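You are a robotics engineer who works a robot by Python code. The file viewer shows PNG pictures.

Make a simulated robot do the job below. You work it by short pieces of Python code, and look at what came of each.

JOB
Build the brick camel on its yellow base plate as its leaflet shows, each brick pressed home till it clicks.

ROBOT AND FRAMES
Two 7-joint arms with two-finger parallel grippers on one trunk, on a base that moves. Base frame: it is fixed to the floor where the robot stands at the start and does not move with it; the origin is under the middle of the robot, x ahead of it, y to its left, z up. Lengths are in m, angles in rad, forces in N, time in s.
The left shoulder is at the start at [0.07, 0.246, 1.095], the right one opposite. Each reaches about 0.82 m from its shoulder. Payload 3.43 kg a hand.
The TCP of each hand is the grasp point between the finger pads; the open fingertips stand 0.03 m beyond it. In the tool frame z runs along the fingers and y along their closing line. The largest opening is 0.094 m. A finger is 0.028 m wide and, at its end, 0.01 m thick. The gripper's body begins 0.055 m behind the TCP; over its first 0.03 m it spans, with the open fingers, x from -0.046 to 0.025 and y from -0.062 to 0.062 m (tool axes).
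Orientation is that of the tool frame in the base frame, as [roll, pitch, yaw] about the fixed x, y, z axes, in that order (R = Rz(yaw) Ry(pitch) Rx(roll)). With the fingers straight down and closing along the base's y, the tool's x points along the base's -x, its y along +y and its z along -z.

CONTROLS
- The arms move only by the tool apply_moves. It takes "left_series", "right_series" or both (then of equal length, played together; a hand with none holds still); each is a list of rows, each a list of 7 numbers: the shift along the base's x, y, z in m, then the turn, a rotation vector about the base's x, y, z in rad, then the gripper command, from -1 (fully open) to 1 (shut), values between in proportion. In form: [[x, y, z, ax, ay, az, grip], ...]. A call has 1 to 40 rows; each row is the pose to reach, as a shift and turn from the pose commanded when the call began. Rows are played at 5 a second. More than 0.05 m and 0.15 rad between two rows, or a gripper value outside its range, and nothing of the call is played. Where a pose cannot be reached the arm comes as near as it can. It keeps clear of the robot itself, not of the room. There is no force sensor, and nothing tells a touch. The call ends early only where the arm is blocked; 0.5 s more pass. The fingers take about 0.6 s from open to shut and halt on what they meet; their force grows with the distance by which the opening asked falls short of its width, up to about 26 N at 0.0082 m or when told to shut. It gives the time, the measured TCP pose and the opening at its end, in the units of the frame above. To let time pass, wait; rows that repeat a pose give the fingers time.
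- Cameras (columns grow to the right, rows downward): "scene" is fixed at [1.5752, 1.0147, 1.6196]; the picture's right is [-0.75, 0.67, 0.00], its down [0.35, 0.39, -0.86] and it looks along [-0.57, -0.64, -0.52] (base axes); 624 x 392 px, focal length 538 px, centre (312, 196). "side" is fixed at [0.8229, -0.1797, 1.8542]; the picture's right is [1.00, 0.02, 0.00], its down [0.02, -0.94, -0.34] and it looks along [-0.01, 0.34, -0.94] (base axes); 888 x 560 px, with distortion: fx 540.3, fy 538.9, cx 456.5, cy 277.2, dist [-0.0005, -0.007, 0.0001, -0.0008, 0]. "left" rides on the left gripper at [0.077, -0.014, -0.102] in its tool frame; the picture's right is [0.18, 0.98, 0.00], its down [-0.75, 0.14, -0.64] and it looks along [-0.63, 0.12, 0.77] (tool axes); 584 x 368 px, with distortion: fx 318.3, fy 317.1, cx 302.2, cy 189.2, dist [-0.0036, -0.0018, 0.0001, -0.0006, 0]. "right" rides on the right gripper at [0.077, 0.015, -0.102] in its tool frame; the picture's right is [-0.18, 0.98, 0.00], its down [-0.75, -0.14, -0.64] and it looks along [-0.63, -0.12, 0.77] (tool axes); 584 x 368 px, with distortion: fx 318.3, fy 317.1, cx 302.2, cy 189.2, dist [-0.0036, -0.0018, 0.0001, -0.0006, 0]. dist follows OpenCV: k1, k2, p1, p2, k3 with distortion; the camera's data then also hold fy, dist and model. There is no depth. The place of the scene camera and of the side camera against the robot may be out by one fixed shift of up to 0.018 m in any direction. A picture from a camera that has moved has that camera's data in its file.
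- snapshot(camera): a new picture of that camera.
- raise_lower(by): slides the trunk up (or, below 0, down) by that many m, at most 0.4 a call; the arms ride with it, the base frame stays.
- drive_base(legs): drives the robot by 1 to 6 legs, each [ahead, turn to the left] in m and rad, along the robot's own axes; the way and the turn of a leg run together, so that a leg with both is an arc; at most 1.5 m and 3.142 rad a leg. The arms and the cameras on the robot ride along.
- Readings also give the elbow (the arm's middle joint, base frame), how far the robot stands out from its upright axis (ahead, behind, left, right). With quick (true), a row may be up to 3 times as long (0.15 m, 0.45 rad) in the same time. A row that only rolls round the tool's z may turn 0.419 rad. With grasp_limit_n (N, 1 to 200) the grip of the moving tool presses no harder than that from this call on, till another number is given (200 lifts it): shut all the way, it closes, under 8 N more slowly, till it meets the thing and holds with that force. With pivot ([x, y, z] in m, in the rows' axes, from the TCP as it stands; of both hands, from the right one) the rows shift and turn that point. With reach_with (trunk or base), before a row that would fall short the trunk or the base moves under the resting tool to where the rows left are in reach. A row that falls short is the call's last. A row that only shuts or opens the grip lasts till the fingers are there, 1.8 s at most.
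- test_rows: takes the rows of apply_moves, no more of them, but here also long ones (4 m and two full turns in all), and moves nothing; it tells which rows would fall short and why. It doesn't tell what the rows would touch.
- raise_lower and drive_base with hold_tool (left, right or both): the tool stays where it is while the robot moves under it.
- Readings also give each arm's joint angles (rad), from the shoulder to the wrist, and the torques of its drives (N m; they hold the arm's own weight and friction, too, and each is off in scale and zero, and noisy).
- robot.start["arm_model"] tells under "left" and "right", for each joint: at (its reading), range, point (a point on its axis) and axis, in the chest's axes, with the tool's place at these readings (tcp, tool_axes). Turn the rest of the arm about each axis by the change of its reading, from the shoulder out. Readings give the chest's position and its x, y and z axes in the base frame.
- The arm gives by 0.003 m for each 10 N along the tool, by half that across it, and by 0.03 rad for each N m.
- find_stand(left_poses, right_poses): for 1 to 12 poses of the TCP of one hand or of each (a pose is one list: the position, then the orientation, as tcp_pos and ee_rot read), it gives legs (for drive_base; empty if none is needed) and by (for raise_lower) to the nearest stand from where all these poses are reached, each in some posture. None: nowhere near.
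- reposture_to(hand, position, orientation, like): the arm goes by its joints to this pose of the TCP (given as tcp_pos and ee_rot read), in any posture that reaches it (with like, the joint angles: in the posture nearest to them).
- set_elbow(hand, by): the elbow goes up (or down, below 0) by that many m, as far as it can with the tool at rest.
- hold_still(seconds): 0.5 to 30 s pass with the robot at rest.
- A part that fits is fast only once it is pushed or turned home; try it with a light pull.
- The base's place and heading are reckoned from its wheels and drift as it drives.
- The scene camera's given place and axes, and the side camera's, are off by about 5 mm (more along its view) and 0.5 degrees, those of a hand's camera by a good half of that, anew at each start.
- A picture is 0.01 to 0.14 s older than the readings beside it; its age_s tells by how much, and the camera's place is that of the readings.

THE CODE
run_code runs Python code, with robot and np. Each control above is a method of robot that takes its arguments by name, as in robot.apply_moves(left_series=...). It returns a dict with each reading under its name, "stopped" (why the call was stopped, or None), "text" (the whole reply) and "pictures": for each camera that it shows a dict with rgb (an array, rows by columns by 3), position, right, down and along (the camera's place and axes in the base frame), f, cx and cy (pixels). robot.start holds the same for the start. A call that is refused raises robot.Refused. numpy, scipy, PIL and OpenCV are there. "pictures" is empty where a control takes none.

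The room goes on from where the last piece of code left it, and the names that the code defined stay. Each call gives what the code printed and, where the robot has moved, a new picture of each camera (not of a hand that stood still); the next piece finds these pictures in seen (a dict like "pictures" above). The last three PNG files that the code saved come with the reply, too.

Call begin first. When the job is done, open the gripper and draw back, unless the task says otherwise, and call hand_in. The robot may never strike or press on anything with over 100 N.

Request:
begin()

```text
The code runs in /workdir/runs/start0.
time_s: 0.0
left_tcp_pos: [0.4911, 0.2058, 1.0205]
left_ee_rot: [-3.14, 0.0, 3.141]
left_width: 0.0942
left_joint angles: [2.751, 0.281, 0.316, 1.791, -0.068, -1.274, 0.764]
left_joint torques: [11.51, -1.28, 3.33, -5.96, 0.0, 0.0, -0.08]
left_elbow: [0.2027, 0.3188, 1.3424]
right_tcp_pos: [0.3915, -0.1656, 1.0701]
right_ee_rot: [3.14, 0.001, -3.14]
right_width: 0.0942
right_joint angles: [2.836, 0.653, 0.705, 2.08, -0.246, -1.58, 1.342]
right_joint torques: [9.31, -2.08, 5.35, -5.51, -0.06, 0.03, 0.02]
right_elbow: [0.165, -0.4087, 1.3203]
trunk travel left (down, up): [-0.675, 0.165]
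robot x, y, heading: [-0.0016, -0.0014, -0.004]
stands out: [0.55, 0.272, 0.385, 0.484]
chest position: [-0.0008, 0.0001, 1.0946]
chest axes: [[1.0, 0.0, -0.0001], [0.0, 1.0, 0.0], [0.0001, 0.0, 1.0]]
at 0 s; pictures: scene, right, left, side
```

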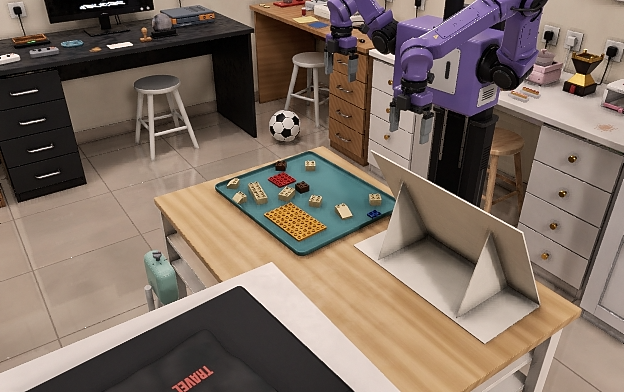

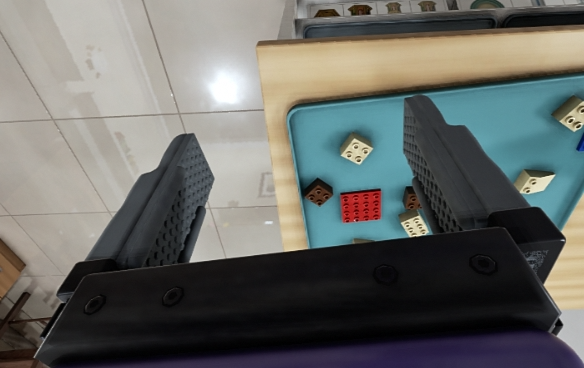

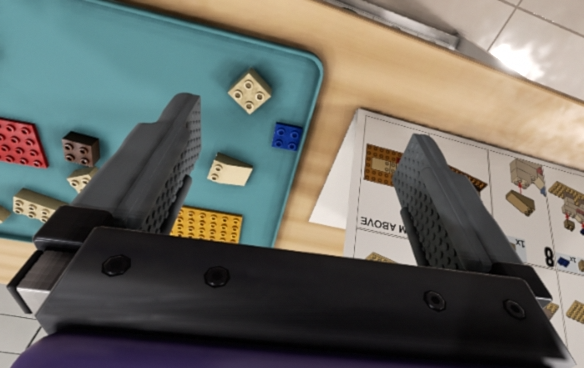

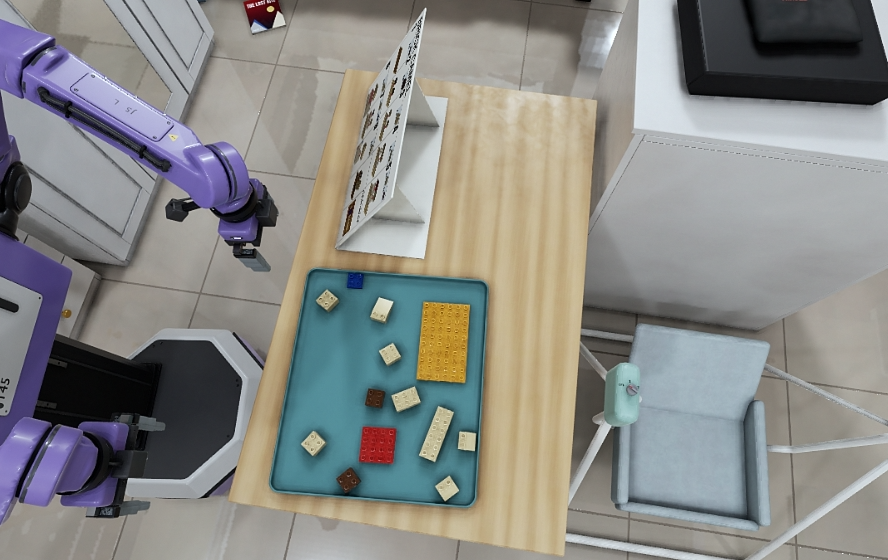

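```python
import numpy as np, cv2
from PIL import Image
st=robot.start
print(st.keys())
for k,v in st['pictures'].items():
    print(k,{a:(b if a!='rgb' else b.shape) for a,b in v.items()})
print(st['arm_model'])
def save(rgb,name,s=1,box=None):
    im=Image.fromarray(np.asarray(rgb).astype(np.uint8))
    if box: im=im.crop(box)
    im=im.resize((int(im.width*s),int(im.height*s)),Image.BICUBIC)
    im.save(name)
save(st['pictures']['side']['rgb'],'a.png',4,(260,250,510,520))
save(st['pictures']['scene']['rgb'],'b.png',5,(200,140,420,270))
```

```text
dict_keys(['stopped', 'text', 'time_s', 'left_tcp_pos', 'left_ee_rot', 'left_width', 'left_joint angles', 'left_joint torques', 'left_elbow', 'right_tcp_pos', 'right_ee_rot', 'right_width', 'right_joint angles', 'right_joint torques', 'right_elbow', 'trunk travel left (down, up)', 'robot x, y, heading', 'stands out', 'chest position', 'chest axes', 'pictures', 'arm_model'])
scene {'position': array([1.5752, 1.0147, 1.6196]), 'right': array([-0.7459,  0.666 ,  0.    ]), 'down': array([ 0.3452,  0.3866, -0.8552]), 'along': array([-0.5696, -0.6379, -0.5183]), 'f': 538.5, 'cx': 312.0, 'cy': 196.0, 'age_s': 0.062, 'rgb': (392, 624, 3)}
right {'position': array([ 0.3139, -0.1509,  1.1709]), 'right': array([0.1836, 0.983 , 0.0011]), 'down': array([ 0.7536, -0.1414,  0.642 ]), 'along': array([ 0.6312, -0.117 , -0.7667]), 'f': 318.3, 'cx': 302.2, 'cy': 189.2, 'fy': 317.1, 'dist': array([-0.0036, -0.0018,  0.0001, -0.0006,  0.    ]), 'model': 'radial', 'age_s': 0.028, 'rgb': (368, 584, 3)}
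left {'position': array([0.4138, 0.1924, 1.1216]), 'right': array([-1.848e-01,  9.828e-01, -9.000e-04]), 'down': array([0.7533, 0.1422, 0.642 ]), 'along': array([ 0.6311,  0.118 , -0.7667]), 'f': 318.3, 'cx': 302.2, 'cy': 189.2, 'fy': 317.1, 'dist': array([-0.0036, -0.0018,  0.0001, -0.0006,  0.    ]), 'model': 'radial', 'age_s': 0.03, 'rgb': (368, 584, 3)}
side {'position': array([ 0.8229, -0.1797,  1.8542]), 'right': array([0.9998, 0.02  , 0.    ]), 'down': array([ 0.0188, -0.9384, -0.345 ]), 'along': array([-0.0069,  0.3449, -0.9386]), 'f': 540.3, 'cx': 456.5, 'cy': 277.2, 'fy': 538.9, 'dist': array([-0.0005, -0.007 ,  0.0001, -0.0008,  0.    ]), 'model': 'radial', 'age_s': 0.046, 'rgb': (560, 888, 3)}
{'left': {'at': [2.75099, 0.281, 0.31643, 1.79071, -0.06807, -1.27426, 0.76515], 'range': [[-1.15192, 2.96706], [-0.40143, 2.56563], [-2.56563, 2.56563], [0.03491, 2.51327], [-2.86234, 2.86234], [-2.86234, 2.86234], [-3.00197, 3.00197]], 'point': [[0.0699, 0.1771, 0.0001], [0.0699, 0.2463, 0.0001], [0.1016, 0.2704, 0.0772], [0.2028, 0.3177, 0.249], [0.3059, 0.2861, 0.2227], [0.4902, 0.206, 0.116], [0.4902, 0.206, 0.061]], 'axis': [[0.0, -1.0, 0.0], [-0.9248, 0.0, 0.3806], [-0.3656, -0.2774, -0.8885], [0.1875, 0.9131, -0.3622], [-0.81, 0.3523, 0.4689], [-0.5998, -0.6247, 0.5], [-0.0004, 0.0001, 1.0]], 'slides': [False, False, False, False, False, False, False], 'tcp': [0.4902, 0.206, -0.074], 'tool_axes': [[-1.0, -0.0003, -0.0004], [-0.0003, 1.0, -0.0001], [0.0004, -0.0001, -1.0]]}, 'right': {'at': [2.83703, 0.65223, 0.70476, 2.08008, -0.24644, -1.58022, 1.34198], 'range': [[-1.15192, 2.96706], [-0.40143, 2.56563], [-2.56563, 2.56563], [0.03491, 2.51327], [-2.86234, 2.86234], [-2.86234, 2.86234], [-3.00197, 3.00197]], 'point': [[0.0699, -0.1771, 0.0001], [0.0699, -0.2463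, 0.0001], [0.0906, -0.299, 0.0659], [0.1639, -0.4067, 0.224], [0.2488, -0.3352, 0.2199], [0.3901, -0.1657, 0.165], [0.3902, -0.1656, 0.11]], 'axis': [[0.0, -1.0, 0.0], [0.954, 0.0, -0.2998], [0.2382, -0.607, 0.7582], [-0.4795, 0.6054, 0.6353], [0.6213, 0.7455, -0.2414], [0.8444, -0.1944, -0.4993], [0.0013, 0.0012, -1.0]], 'slides': [False, False, False, False, False, False, False], 'tcp': [0.3903, -0.1655, -0.025], 'tool_axes': [[-1.0, -0.0017, -0.0013], [-0.0017, 1.0, 0.0011], [0.0013, 0.0012, -1.0]]}}
at 0 s; pictures: a.png, b.png
```

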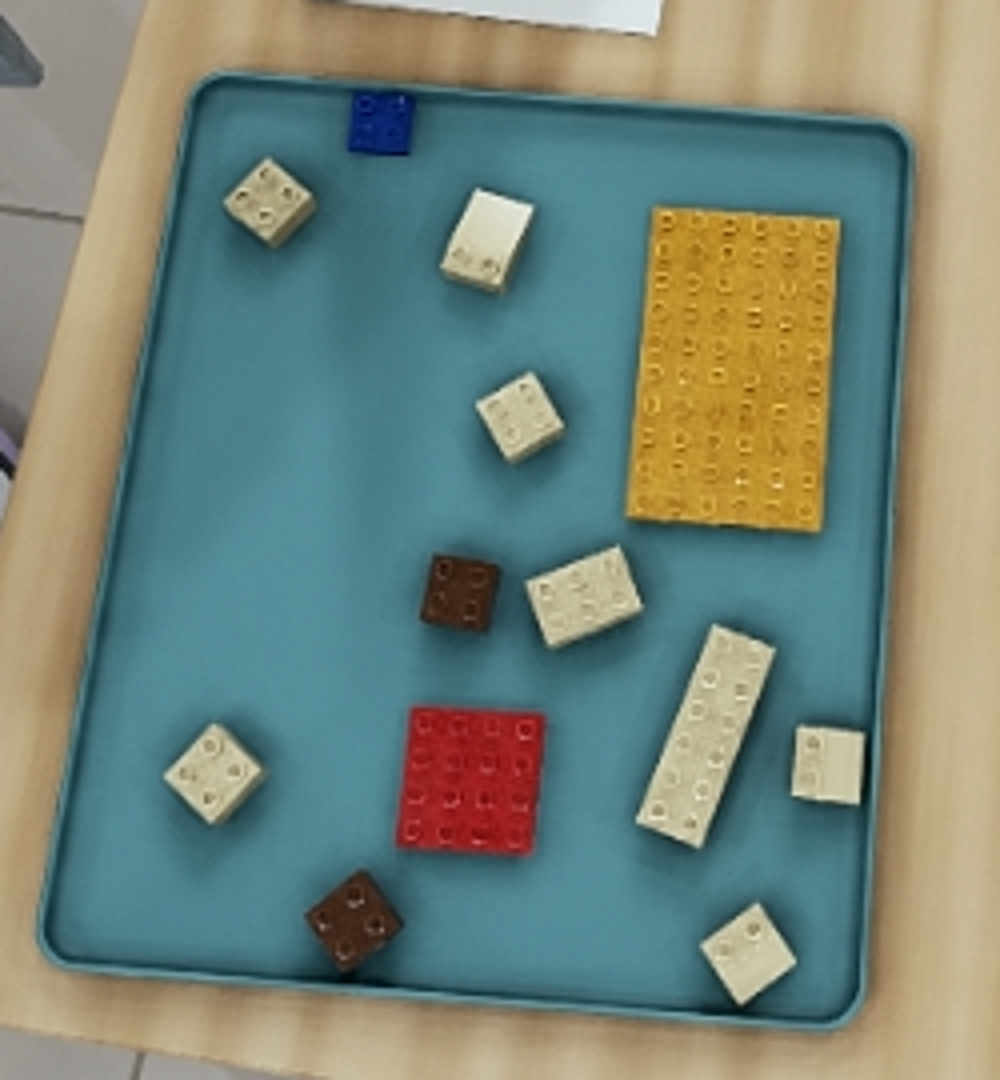

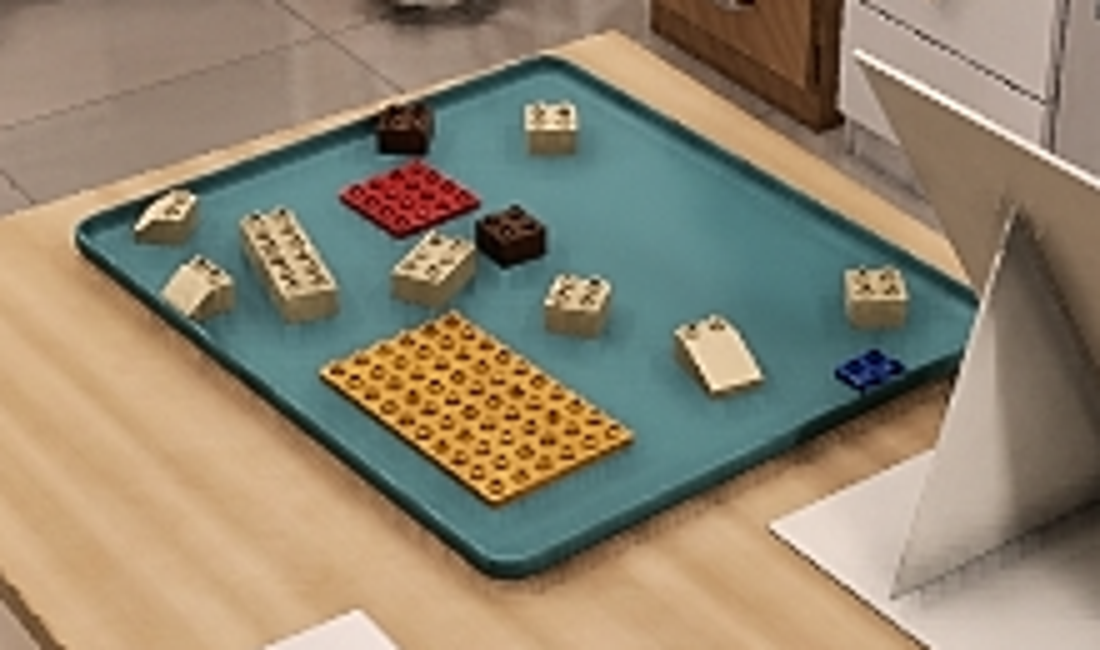

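```python
from scipy.spatial.transform import Rotation as Rot
def K_of(c): return np.array([[c['f'],0,c['cx']],[0,c.get('fy',c['f']),c['cy']],[0,0,1.]])
def D_of(c): return np.array(c.get('dist',np.zeros(5)),float)
def Rc_of(c):
    M=np.array([c['right'],c['down'],c['along']],float).T
    u,s,vt=np.linalg.svd(M); return u@vt
def ray(c,uv):
    p=cv2.undistortPoints(np.array([[uv]],float),K_of(c),D_of(c))[0,0]
    d=Rc_of(c)@np.array([p[0],p[1],1.]); return np.array(c['position'],float),d/np.linalg.norm(d)
def proj(c,P):
    P=np.atleast_2d(np.array(P,float))
    q=(P-c['position'])@Rc_of(c)
    uv,_=cv2.projectPoints(q,np.zeros(3),np.zeros(3),K_of(c),D_of(c)); return uv[:,0]
def onz(c,uv,z):
    o,d=ray(c,uv); return o+d*(z-o[2])/d[2]
def tri(obs):
    A=np.zeros((3,3));b=np.zeros(3)
    rs=[ray(c,uv) for c,uv in obs]
    for o,d in rs:
        M=np.eye(3)-np.outer(d,d);A+=M;b+=M@o
    P=np.linalg.solve(A,b)
    return P,[float(np.linalg.norm(np.cross(P-o,d))) for o,d in rs]
np.set_printoptions(precision=4,suppress=True,linewidth=160)
p0=st['pictures']
sd=lambda x,y:(260+x/4,250+y/4)
sc=lambda x,y:(200+x/5,140+y/5)
print('plate',tri([(p0['side'],sd(654,207)),(p0['scene'],sc(633,436))]))
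print(tri([(p0['side'],sd(840,217)),(p0['scene'],sc(497,503))]))
print(tri([(p0['side'],sd(822,530)),(p0['scene'],sc(320,373))]))
print(tri([(p0['side'],sd(626,516)),(p0['scene'],sc(453,312))]))
print('leaflet top',tri([(p0['side'],(393,198)),(p0['scene'],(371,150))]))
print(tri([(p0['side'],(426,9)),(p0['scene'],(523,231))]))
print('base',tri([(p0['side'],(425,258)),(p0['scene'],(354,245))]))
print(tri([(p0['side'],(447,98)),(p0['scene'],(485,343))]))
print('leaf bottom',tri([(p0['side'],(336,247)),(p0['left'],(359,108))]))
print('table',tri([(p0['side'],(230,500)),(p0['right'],(258,43))]), tri([(p0['side'],(564,555)),(p0['scene'],(154,199))]))
print('blue',tri([(p0['side'],sd(381,122)),(p0['scene'],sc(870,368)),(p0['left'],(287,136))]))
print('red',tri([(p0['side'],sd(471,779)),(p0['scene'],sc(410,198)),(p0['right'],(361,206))]))
```

```text
plate (array([0.7501, 0.152 , 0.7991]), [0.0017032293692891749, 0.0017032293692891027])
(array([0.8447, 0.1491, 0.7987]), [0.000990249777922445, 0.0009902497779225982])
(array([ 0.8378, -0.0103,  0.7982]), [0.0009849640511621605, 0.0009849640511620946])
(array([ 0.7434, -0.0065,  0.8011]), [0.0019434869795515784, 0.0019434869795515086])
leaflet top (array([0.7084, 0.2537, 1.0529]), [0.0002597856546614736, 0.0002597856546612216])
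(array([0.7471, 0.6676, 1.0534]), [0.00010404189480780073, 0.00010404189480784104])
base (array([0.7481, 0.2517, 0.7936]), [0.0007126178266792499, 0.0007126178266792503])
(array([0.7851, 0.6649, 0.7918]), [0.0024112809713858967, 0.002411280971385975])
leaf bottom (array([0.5563, 0.2795, 0.7905]), [0.004197917949279067, 0.004197917949279016])
table (array([ 0.4082, -0.2257,  0.7784]), [0.005351247365020098, 0.0053512473650200645]) (array([ 1.0177, -0.31  ,  0.7852]), [0.0014652960010142892, 0.0014652960010145318])
blue (array([0.6064, 0.1999, 0.7995]), [0.0035591592311117774, 0.008125978273247696, 0.010409800491436139])
red (array([ 0.6755, -0.1267,  0.7982]), [0.0023134689384217795, 0.003909995863078239, 0.005429275877446854])
at 0 s; pictures: none, as the robot has not moved
```

```python
def Rof(e): return Rot.from_euler('xyz',e).as_matrix()
last=st
cmd={h:[np.array(st[h+'_tcp_pos'],float),Rof(st[h+'_ee_rot'])] for h in('left','right')}
grip={'left':-1.,'right':-1.}
def meas(h,r=None):
    r=r or last
    return np.array(r[h+'_tcp_pos'],float),Rof(r[h+'_ee_rot'])
def sync(h): cmd[h]=list(meas(h))
R0=np.diag([-1.,1,-1])
def Rdown(yaw=0,pitch=0,roll=0):
    # yaw about base z (deg); pitch>0 tips the fingers away from the camera side
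    return Rot.from_euler('z',yaw,degrees=True).as_matrix()@Rot.from_euler('y',-pitch,degrees=True).as_matrix()@Rot.from_euler('x',roll,degrees=True).as_matrix()@R0
def mkrows(h,p,R,g,step,astep,n=None):
    p0_,R0_=cmd[h]
    dp=np.array(p,float)-p0_; rv=Rot.from_matrix(R@R0_.T).as_rotvec()
    if n is None: n=max(1,int(np.ceil(np.linalg.norm(dp)/step-1e-9)),int(np.ceil(np.linalg.norm(rv)/astep-1e-9)))
    return [list(map(float,list(dp*i/n)+list(rv*i/n)+[g])) for i in range(1,n+1)]
def move(h,p=None,R=None,g=None,step=0.03,astep=0.12,hold=0,verbose=True,**kw):
    global last
    p=cmd[h][0].copy() if p is None else np.array(p,float)
    R=cmd[h][1].copy() if R is None else R
    g=grip[h] if g is None else g
    rows=mkrows(h,p,R,g,step,astep)
    rows+= [rows[-1]]*hold
    assert len(rows)<=40,len(rows)
    r=robot.apply_moves(**{h+'_series':rows},**kw); last=r; grip[h]=g
    cmd[h]=[p,R]
    mp,mR=meas(h)
    if r['stopped']:
        print('STOPPED',r['stopped']); sync(h)
    if verbose: print(h,'t',r['time_s'],'pos',mp,'err mm',(mp-p)*1000,'rot err deg',np.degrees(Rot.from_matrix(mR@R.T).as_rotvec()),'w',r[h+'_width'])
    return r
def test(h,p,R):
    rows=mkrows(h,p,R,grip[h],0.05,0.15)
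    return robot.test_rows(**{h+'_series':rows})['text']
print(test('left',[0.50,0.50,1.07],Rdown(-5,40)))
```

```text
every row is in reach
at 0 s; pictures: scene, side
```

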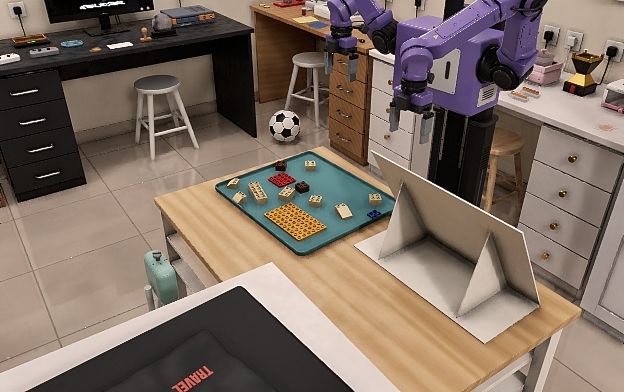

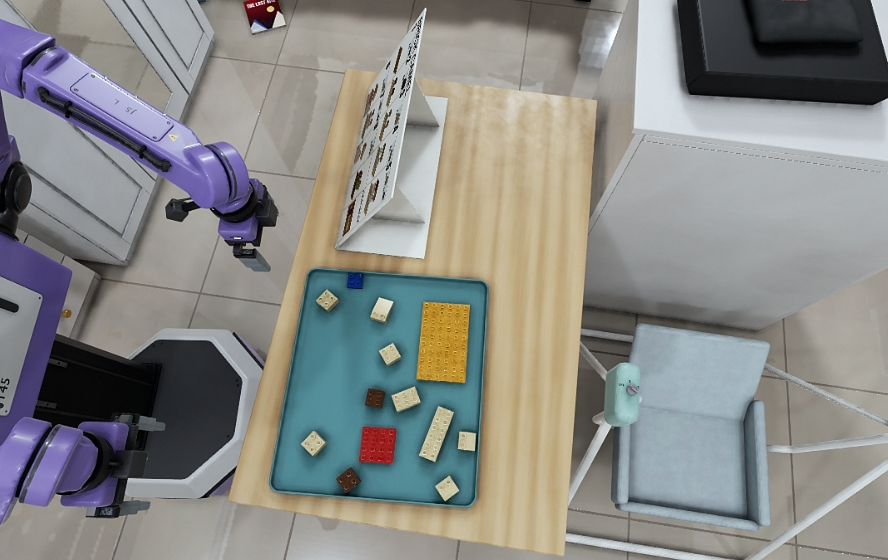

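```python
r=move('left',[0.50,0.50,1.09],Rdown(-8,40))
print(r['pictures'].keys())
c=r['pictures']['left']
save(c['rgb'][::-1,::-1],'a.png',2.5)
```

```text
left t 3.0 pos [0.4996 0.5011 1.0893] err mm [-0.4  1.1 -0.7] rot err deg [ 0.0508  0.174  -0.0336] w 0.0942
dict_keys([])
Traceback (most recent call last):
  File "code4", line 4, in <module>
    c=r['pictures']['left']
      ~~~~~~~~~~~~~^^^^^^^^
KeyError: 'left'
at 3 s; pictures: scene, left, side
```

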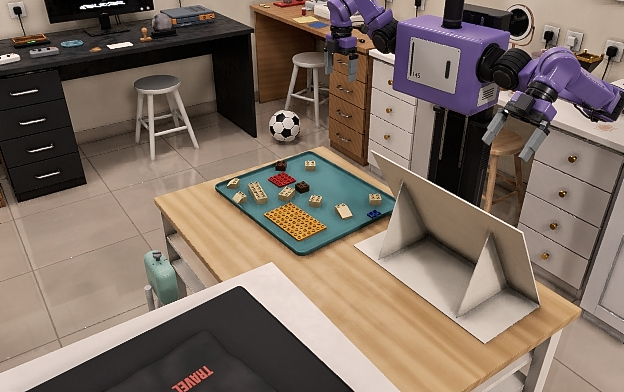

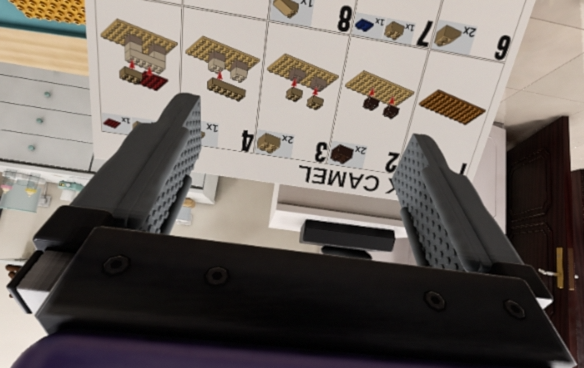

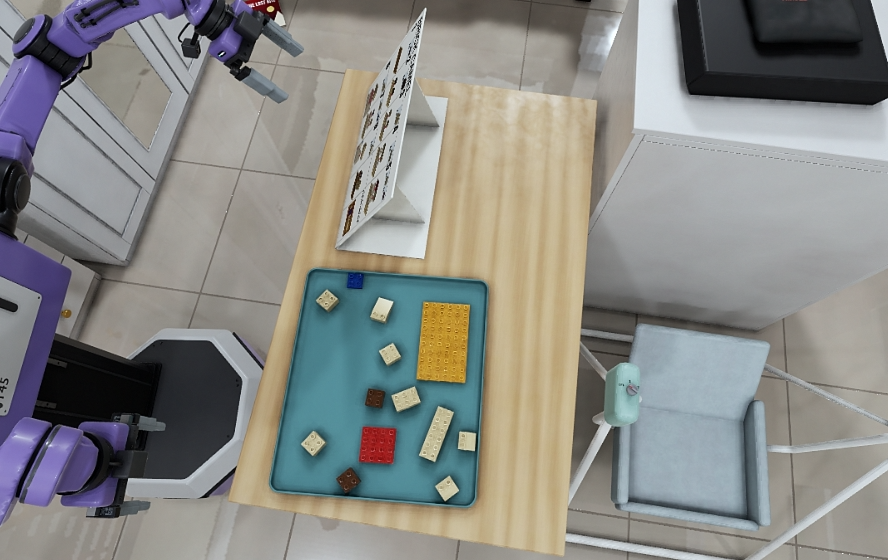

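```python
def snap(cam):
    global last
    r=robot.snapshot(camera=cam)
    return r['pictures'][cam]
CT={}
for h in('left','right'):
    c=st['pictures'][h]; p,R=meas(h,st)
    CT[h]=(R.T@(c['position']-p),R.T@Rc_of(c))
print(CT)
def tool_for_cam(h,cp,Rc):
    t,Rt=CT[h]; R=Rc@Rt.T; return cp-R@t,R
LO=np.array([0.557,0.268,0.792]);Lu=np.array([0.093,0.9957,0]);Lv=np.array([0.5*0.9957,-0.5*0.093,0.866]);Ln=-np.cross(Lu,Lv)
print(Ln)
if Ln[0]>0: Ln=-Ln
Rl=np.array([Lu,Lv,-Ln]).T; print(np.linalg.det(Rl))
u_,s_,vt_=np.linalg.svd(Rl);Rl=u_@vt_
def lview(u,v,d):
    p,R=tool_for_cam('left',LO+u*Lu+v*Lv+d*Ln,Rl)
    return p,R
p,R=lview(0.21,0.24,0.38);print(p,test('left',p,R))
move('left',p,R)
c=snap('left'); L0=c
save(c['rgb'][::-1,::-1],'a.png',2.5)
```

```text
{'left': (array([ 0.0773, -0.0136, -0.1011]), array([[ 0.1854, -0.7533, -0.631 ],
       [ 0.9827,  0.1417,  0.1196],
       [-0.0007, -0.6423,  0.7665]])), 'right': (array([ 0.0775,  0.015 , -0.1009]), array([[-0.1851, -0.754 , -0.6303],
       [ 0.9827, -0.1416, -0.1192],
       [ 0.0007, -0.6414,  0.7672]]))}
[-0.8623  0.0805  0.5   ]
1.000040360669165
[0.4761 0.4854 1.1218] every row is in reach
left t 4.3 pos [0.4758 0.4858 1.1213] err mm [-0.3416  0.3577 -0.4819] rot err deg [-0.1563 -0.1005 -0.0598] w 0.0942
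at 4 s; pictures: scene, left, side, a.png
```

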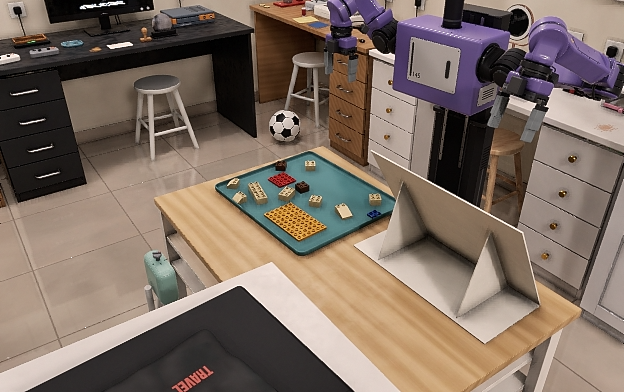

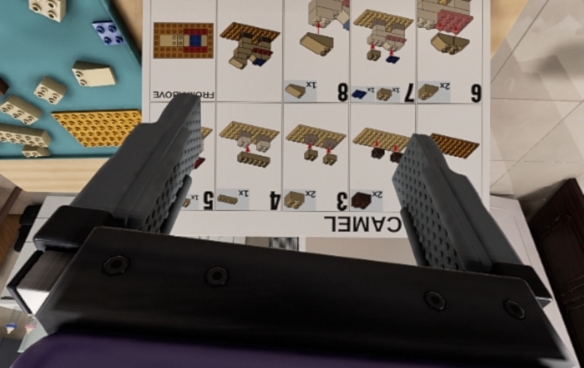

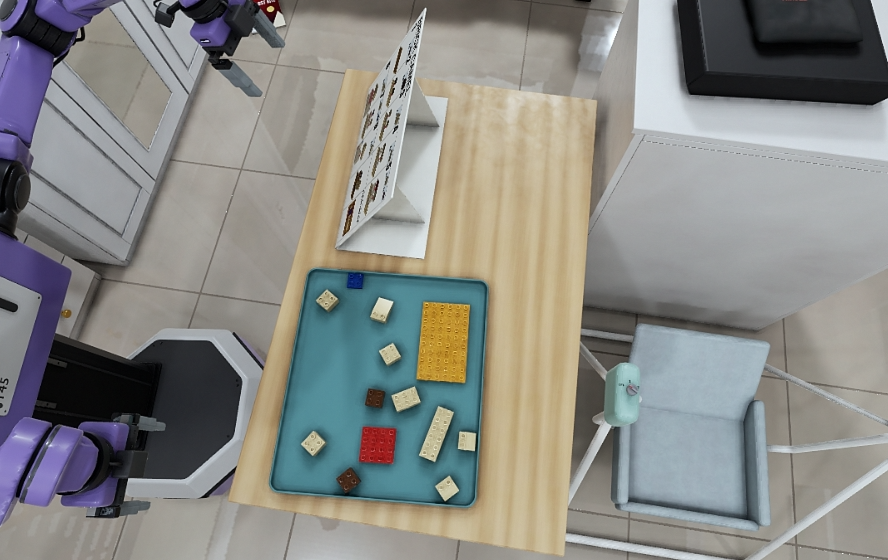

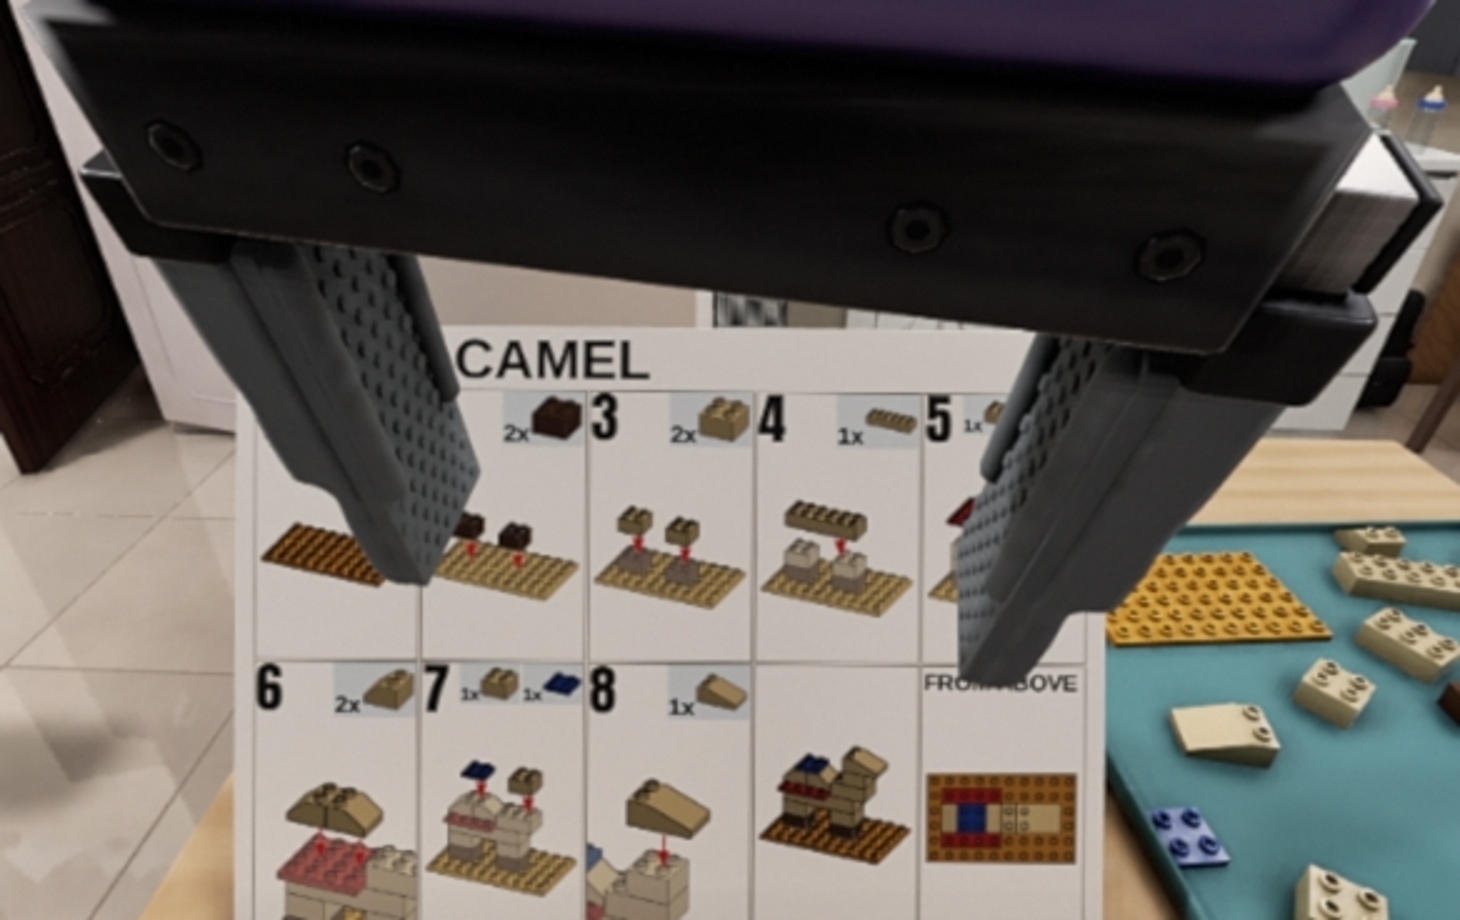

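```python
LV={}
for i,u in enumerate([0.108,0.235,0.35]):
    p,R=lview(u,0.115,0.205); print(p,test('left',p,R))
    move('left',p,R)
    c=snap('left'); LV[('b',i)]=c
    save(c['rgb'][::-1,::-1],f'l{i}.png',4,(130,140,450,368))
```

```text
[0.5553 0.3756 0.926 ] every row is in reach
left t 6.5 pos [0.5538 0.3746 0.9255] err mm [-1.5226 -0.9992 -0.526 ] rot err deg [ 0.2548 -0.0441  0.1899] w 0.0942
[0.5671 0.5021 0.926 ] every row is in reach
left t 8.0 pos [0.5643 0.503  0.9268] err mm [-2.8336  0.9469  0.774 ] rot err deg [ 0.0151 -0.0921 -0.059 ] w 0.0942
[0.5778 0.6166 0.926 ] every row is in reach
left t 9.3 pos [0.5764 0.6171 0.9262] err mm [-1.4286  0.5414  0.174 ] rot err deg [ 0.0481  0.0176 -0.0591] w 0.0942
at 9 s; pictures: scene, left, side, l0.png, l1.png, l2.png
```

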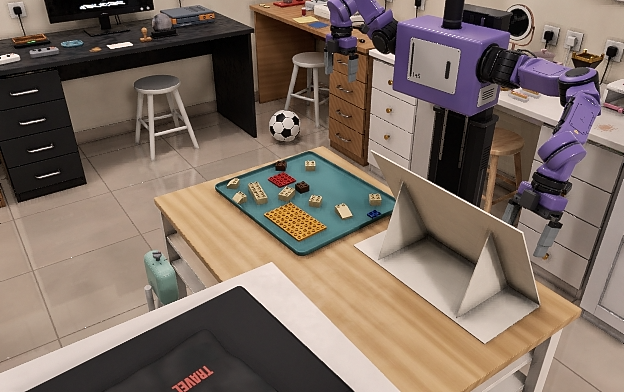

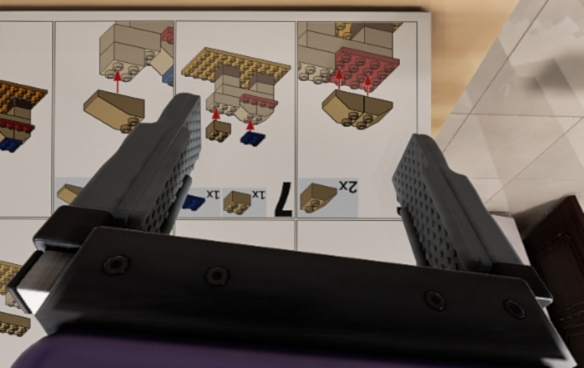

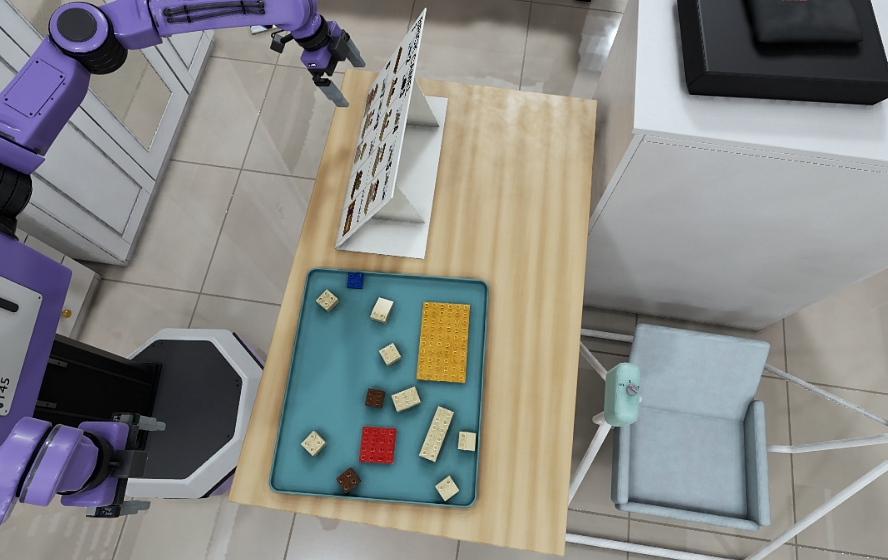

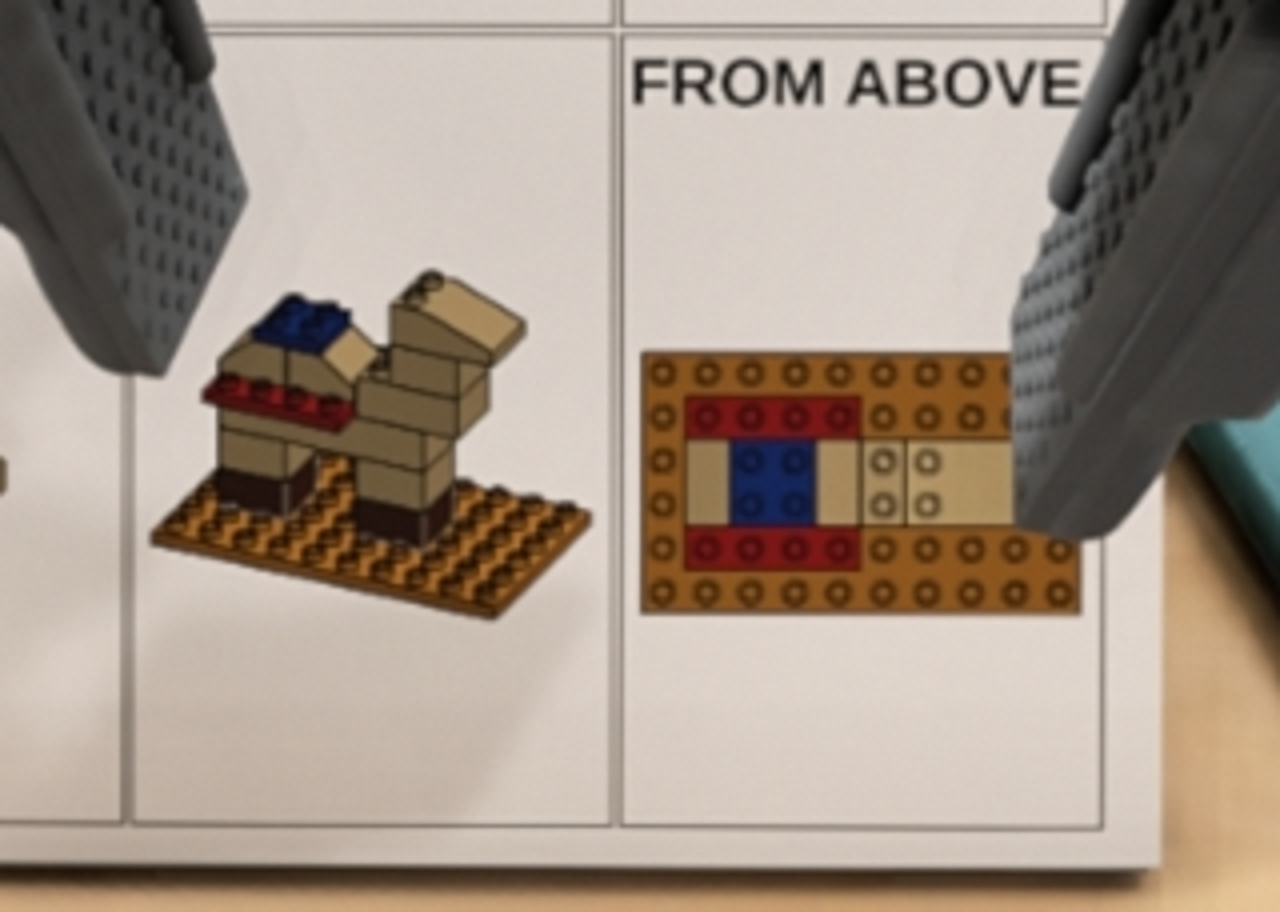

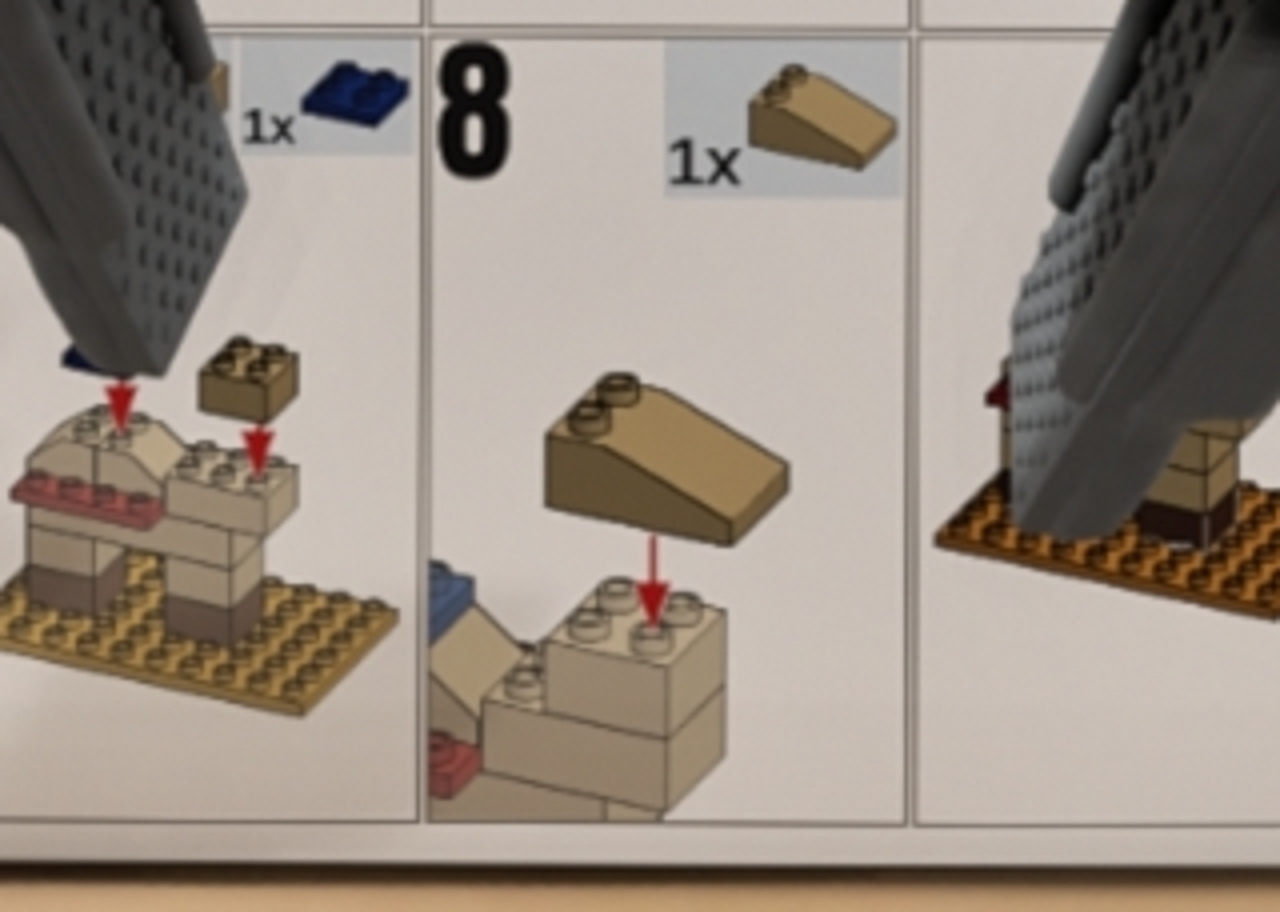

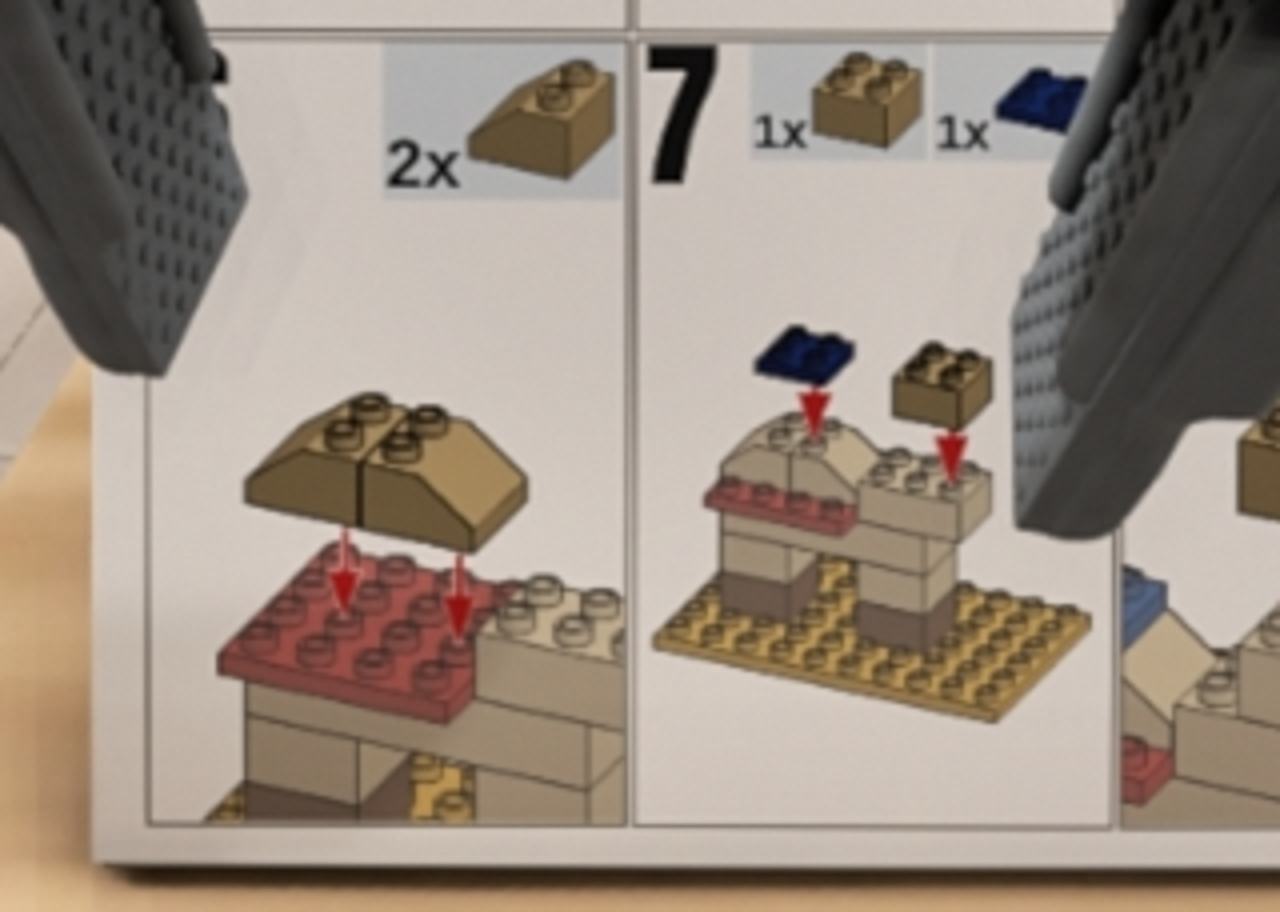

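```python
for i,u in enumerate([0.35,0.235,0.108]):
    p,R=lview(u,0.245,0.205); print(p,test('left',p,R))
    move('left',p,R)
    c=snap('left'); LV[('t',i)]=c
    save(c['rgb'][::-1,::-1],f'l{i}.png',4,(130,120,450,368))
```

```text
[0.6425 0.6105 1.0386] left hand would fall short: row 3 (row 3: the arm is stretched; short by 0.024 m and 0.0 rad; the last pose is in reach with the trunk moved by 0.1 m; with reach_with the robot looks for a place from which the rows are in reach)
left t 11.0 pos [0.6299 0.6107 1.02  ] err mm [-12.6491   0.1864 -18.606 ] rot err deg [0.0998 0.0022 0.0748] w 0.0942
[0.6319 0.496  1.0386] every row is in reach
left t 12.5 pos [0.6191 0.4948 1.0199] err mm [-12.7541  -1.2081 -18.706 ] rot err deg [ 0.4285 -0.2159  0.2102] w 0.0942
[0.62   0.3696 1.0386] every row is in reach
left t 13.9 pos [0.6075 0.3701 1.019 ] err mm [-12.5431   0.5458 -19.606 ] rot err deg [ 0.3252 -0.1849  0.1716] w 0.0942
at 14 s; pictures: scene, left, side, l0.png, l1.png, l2.png
```

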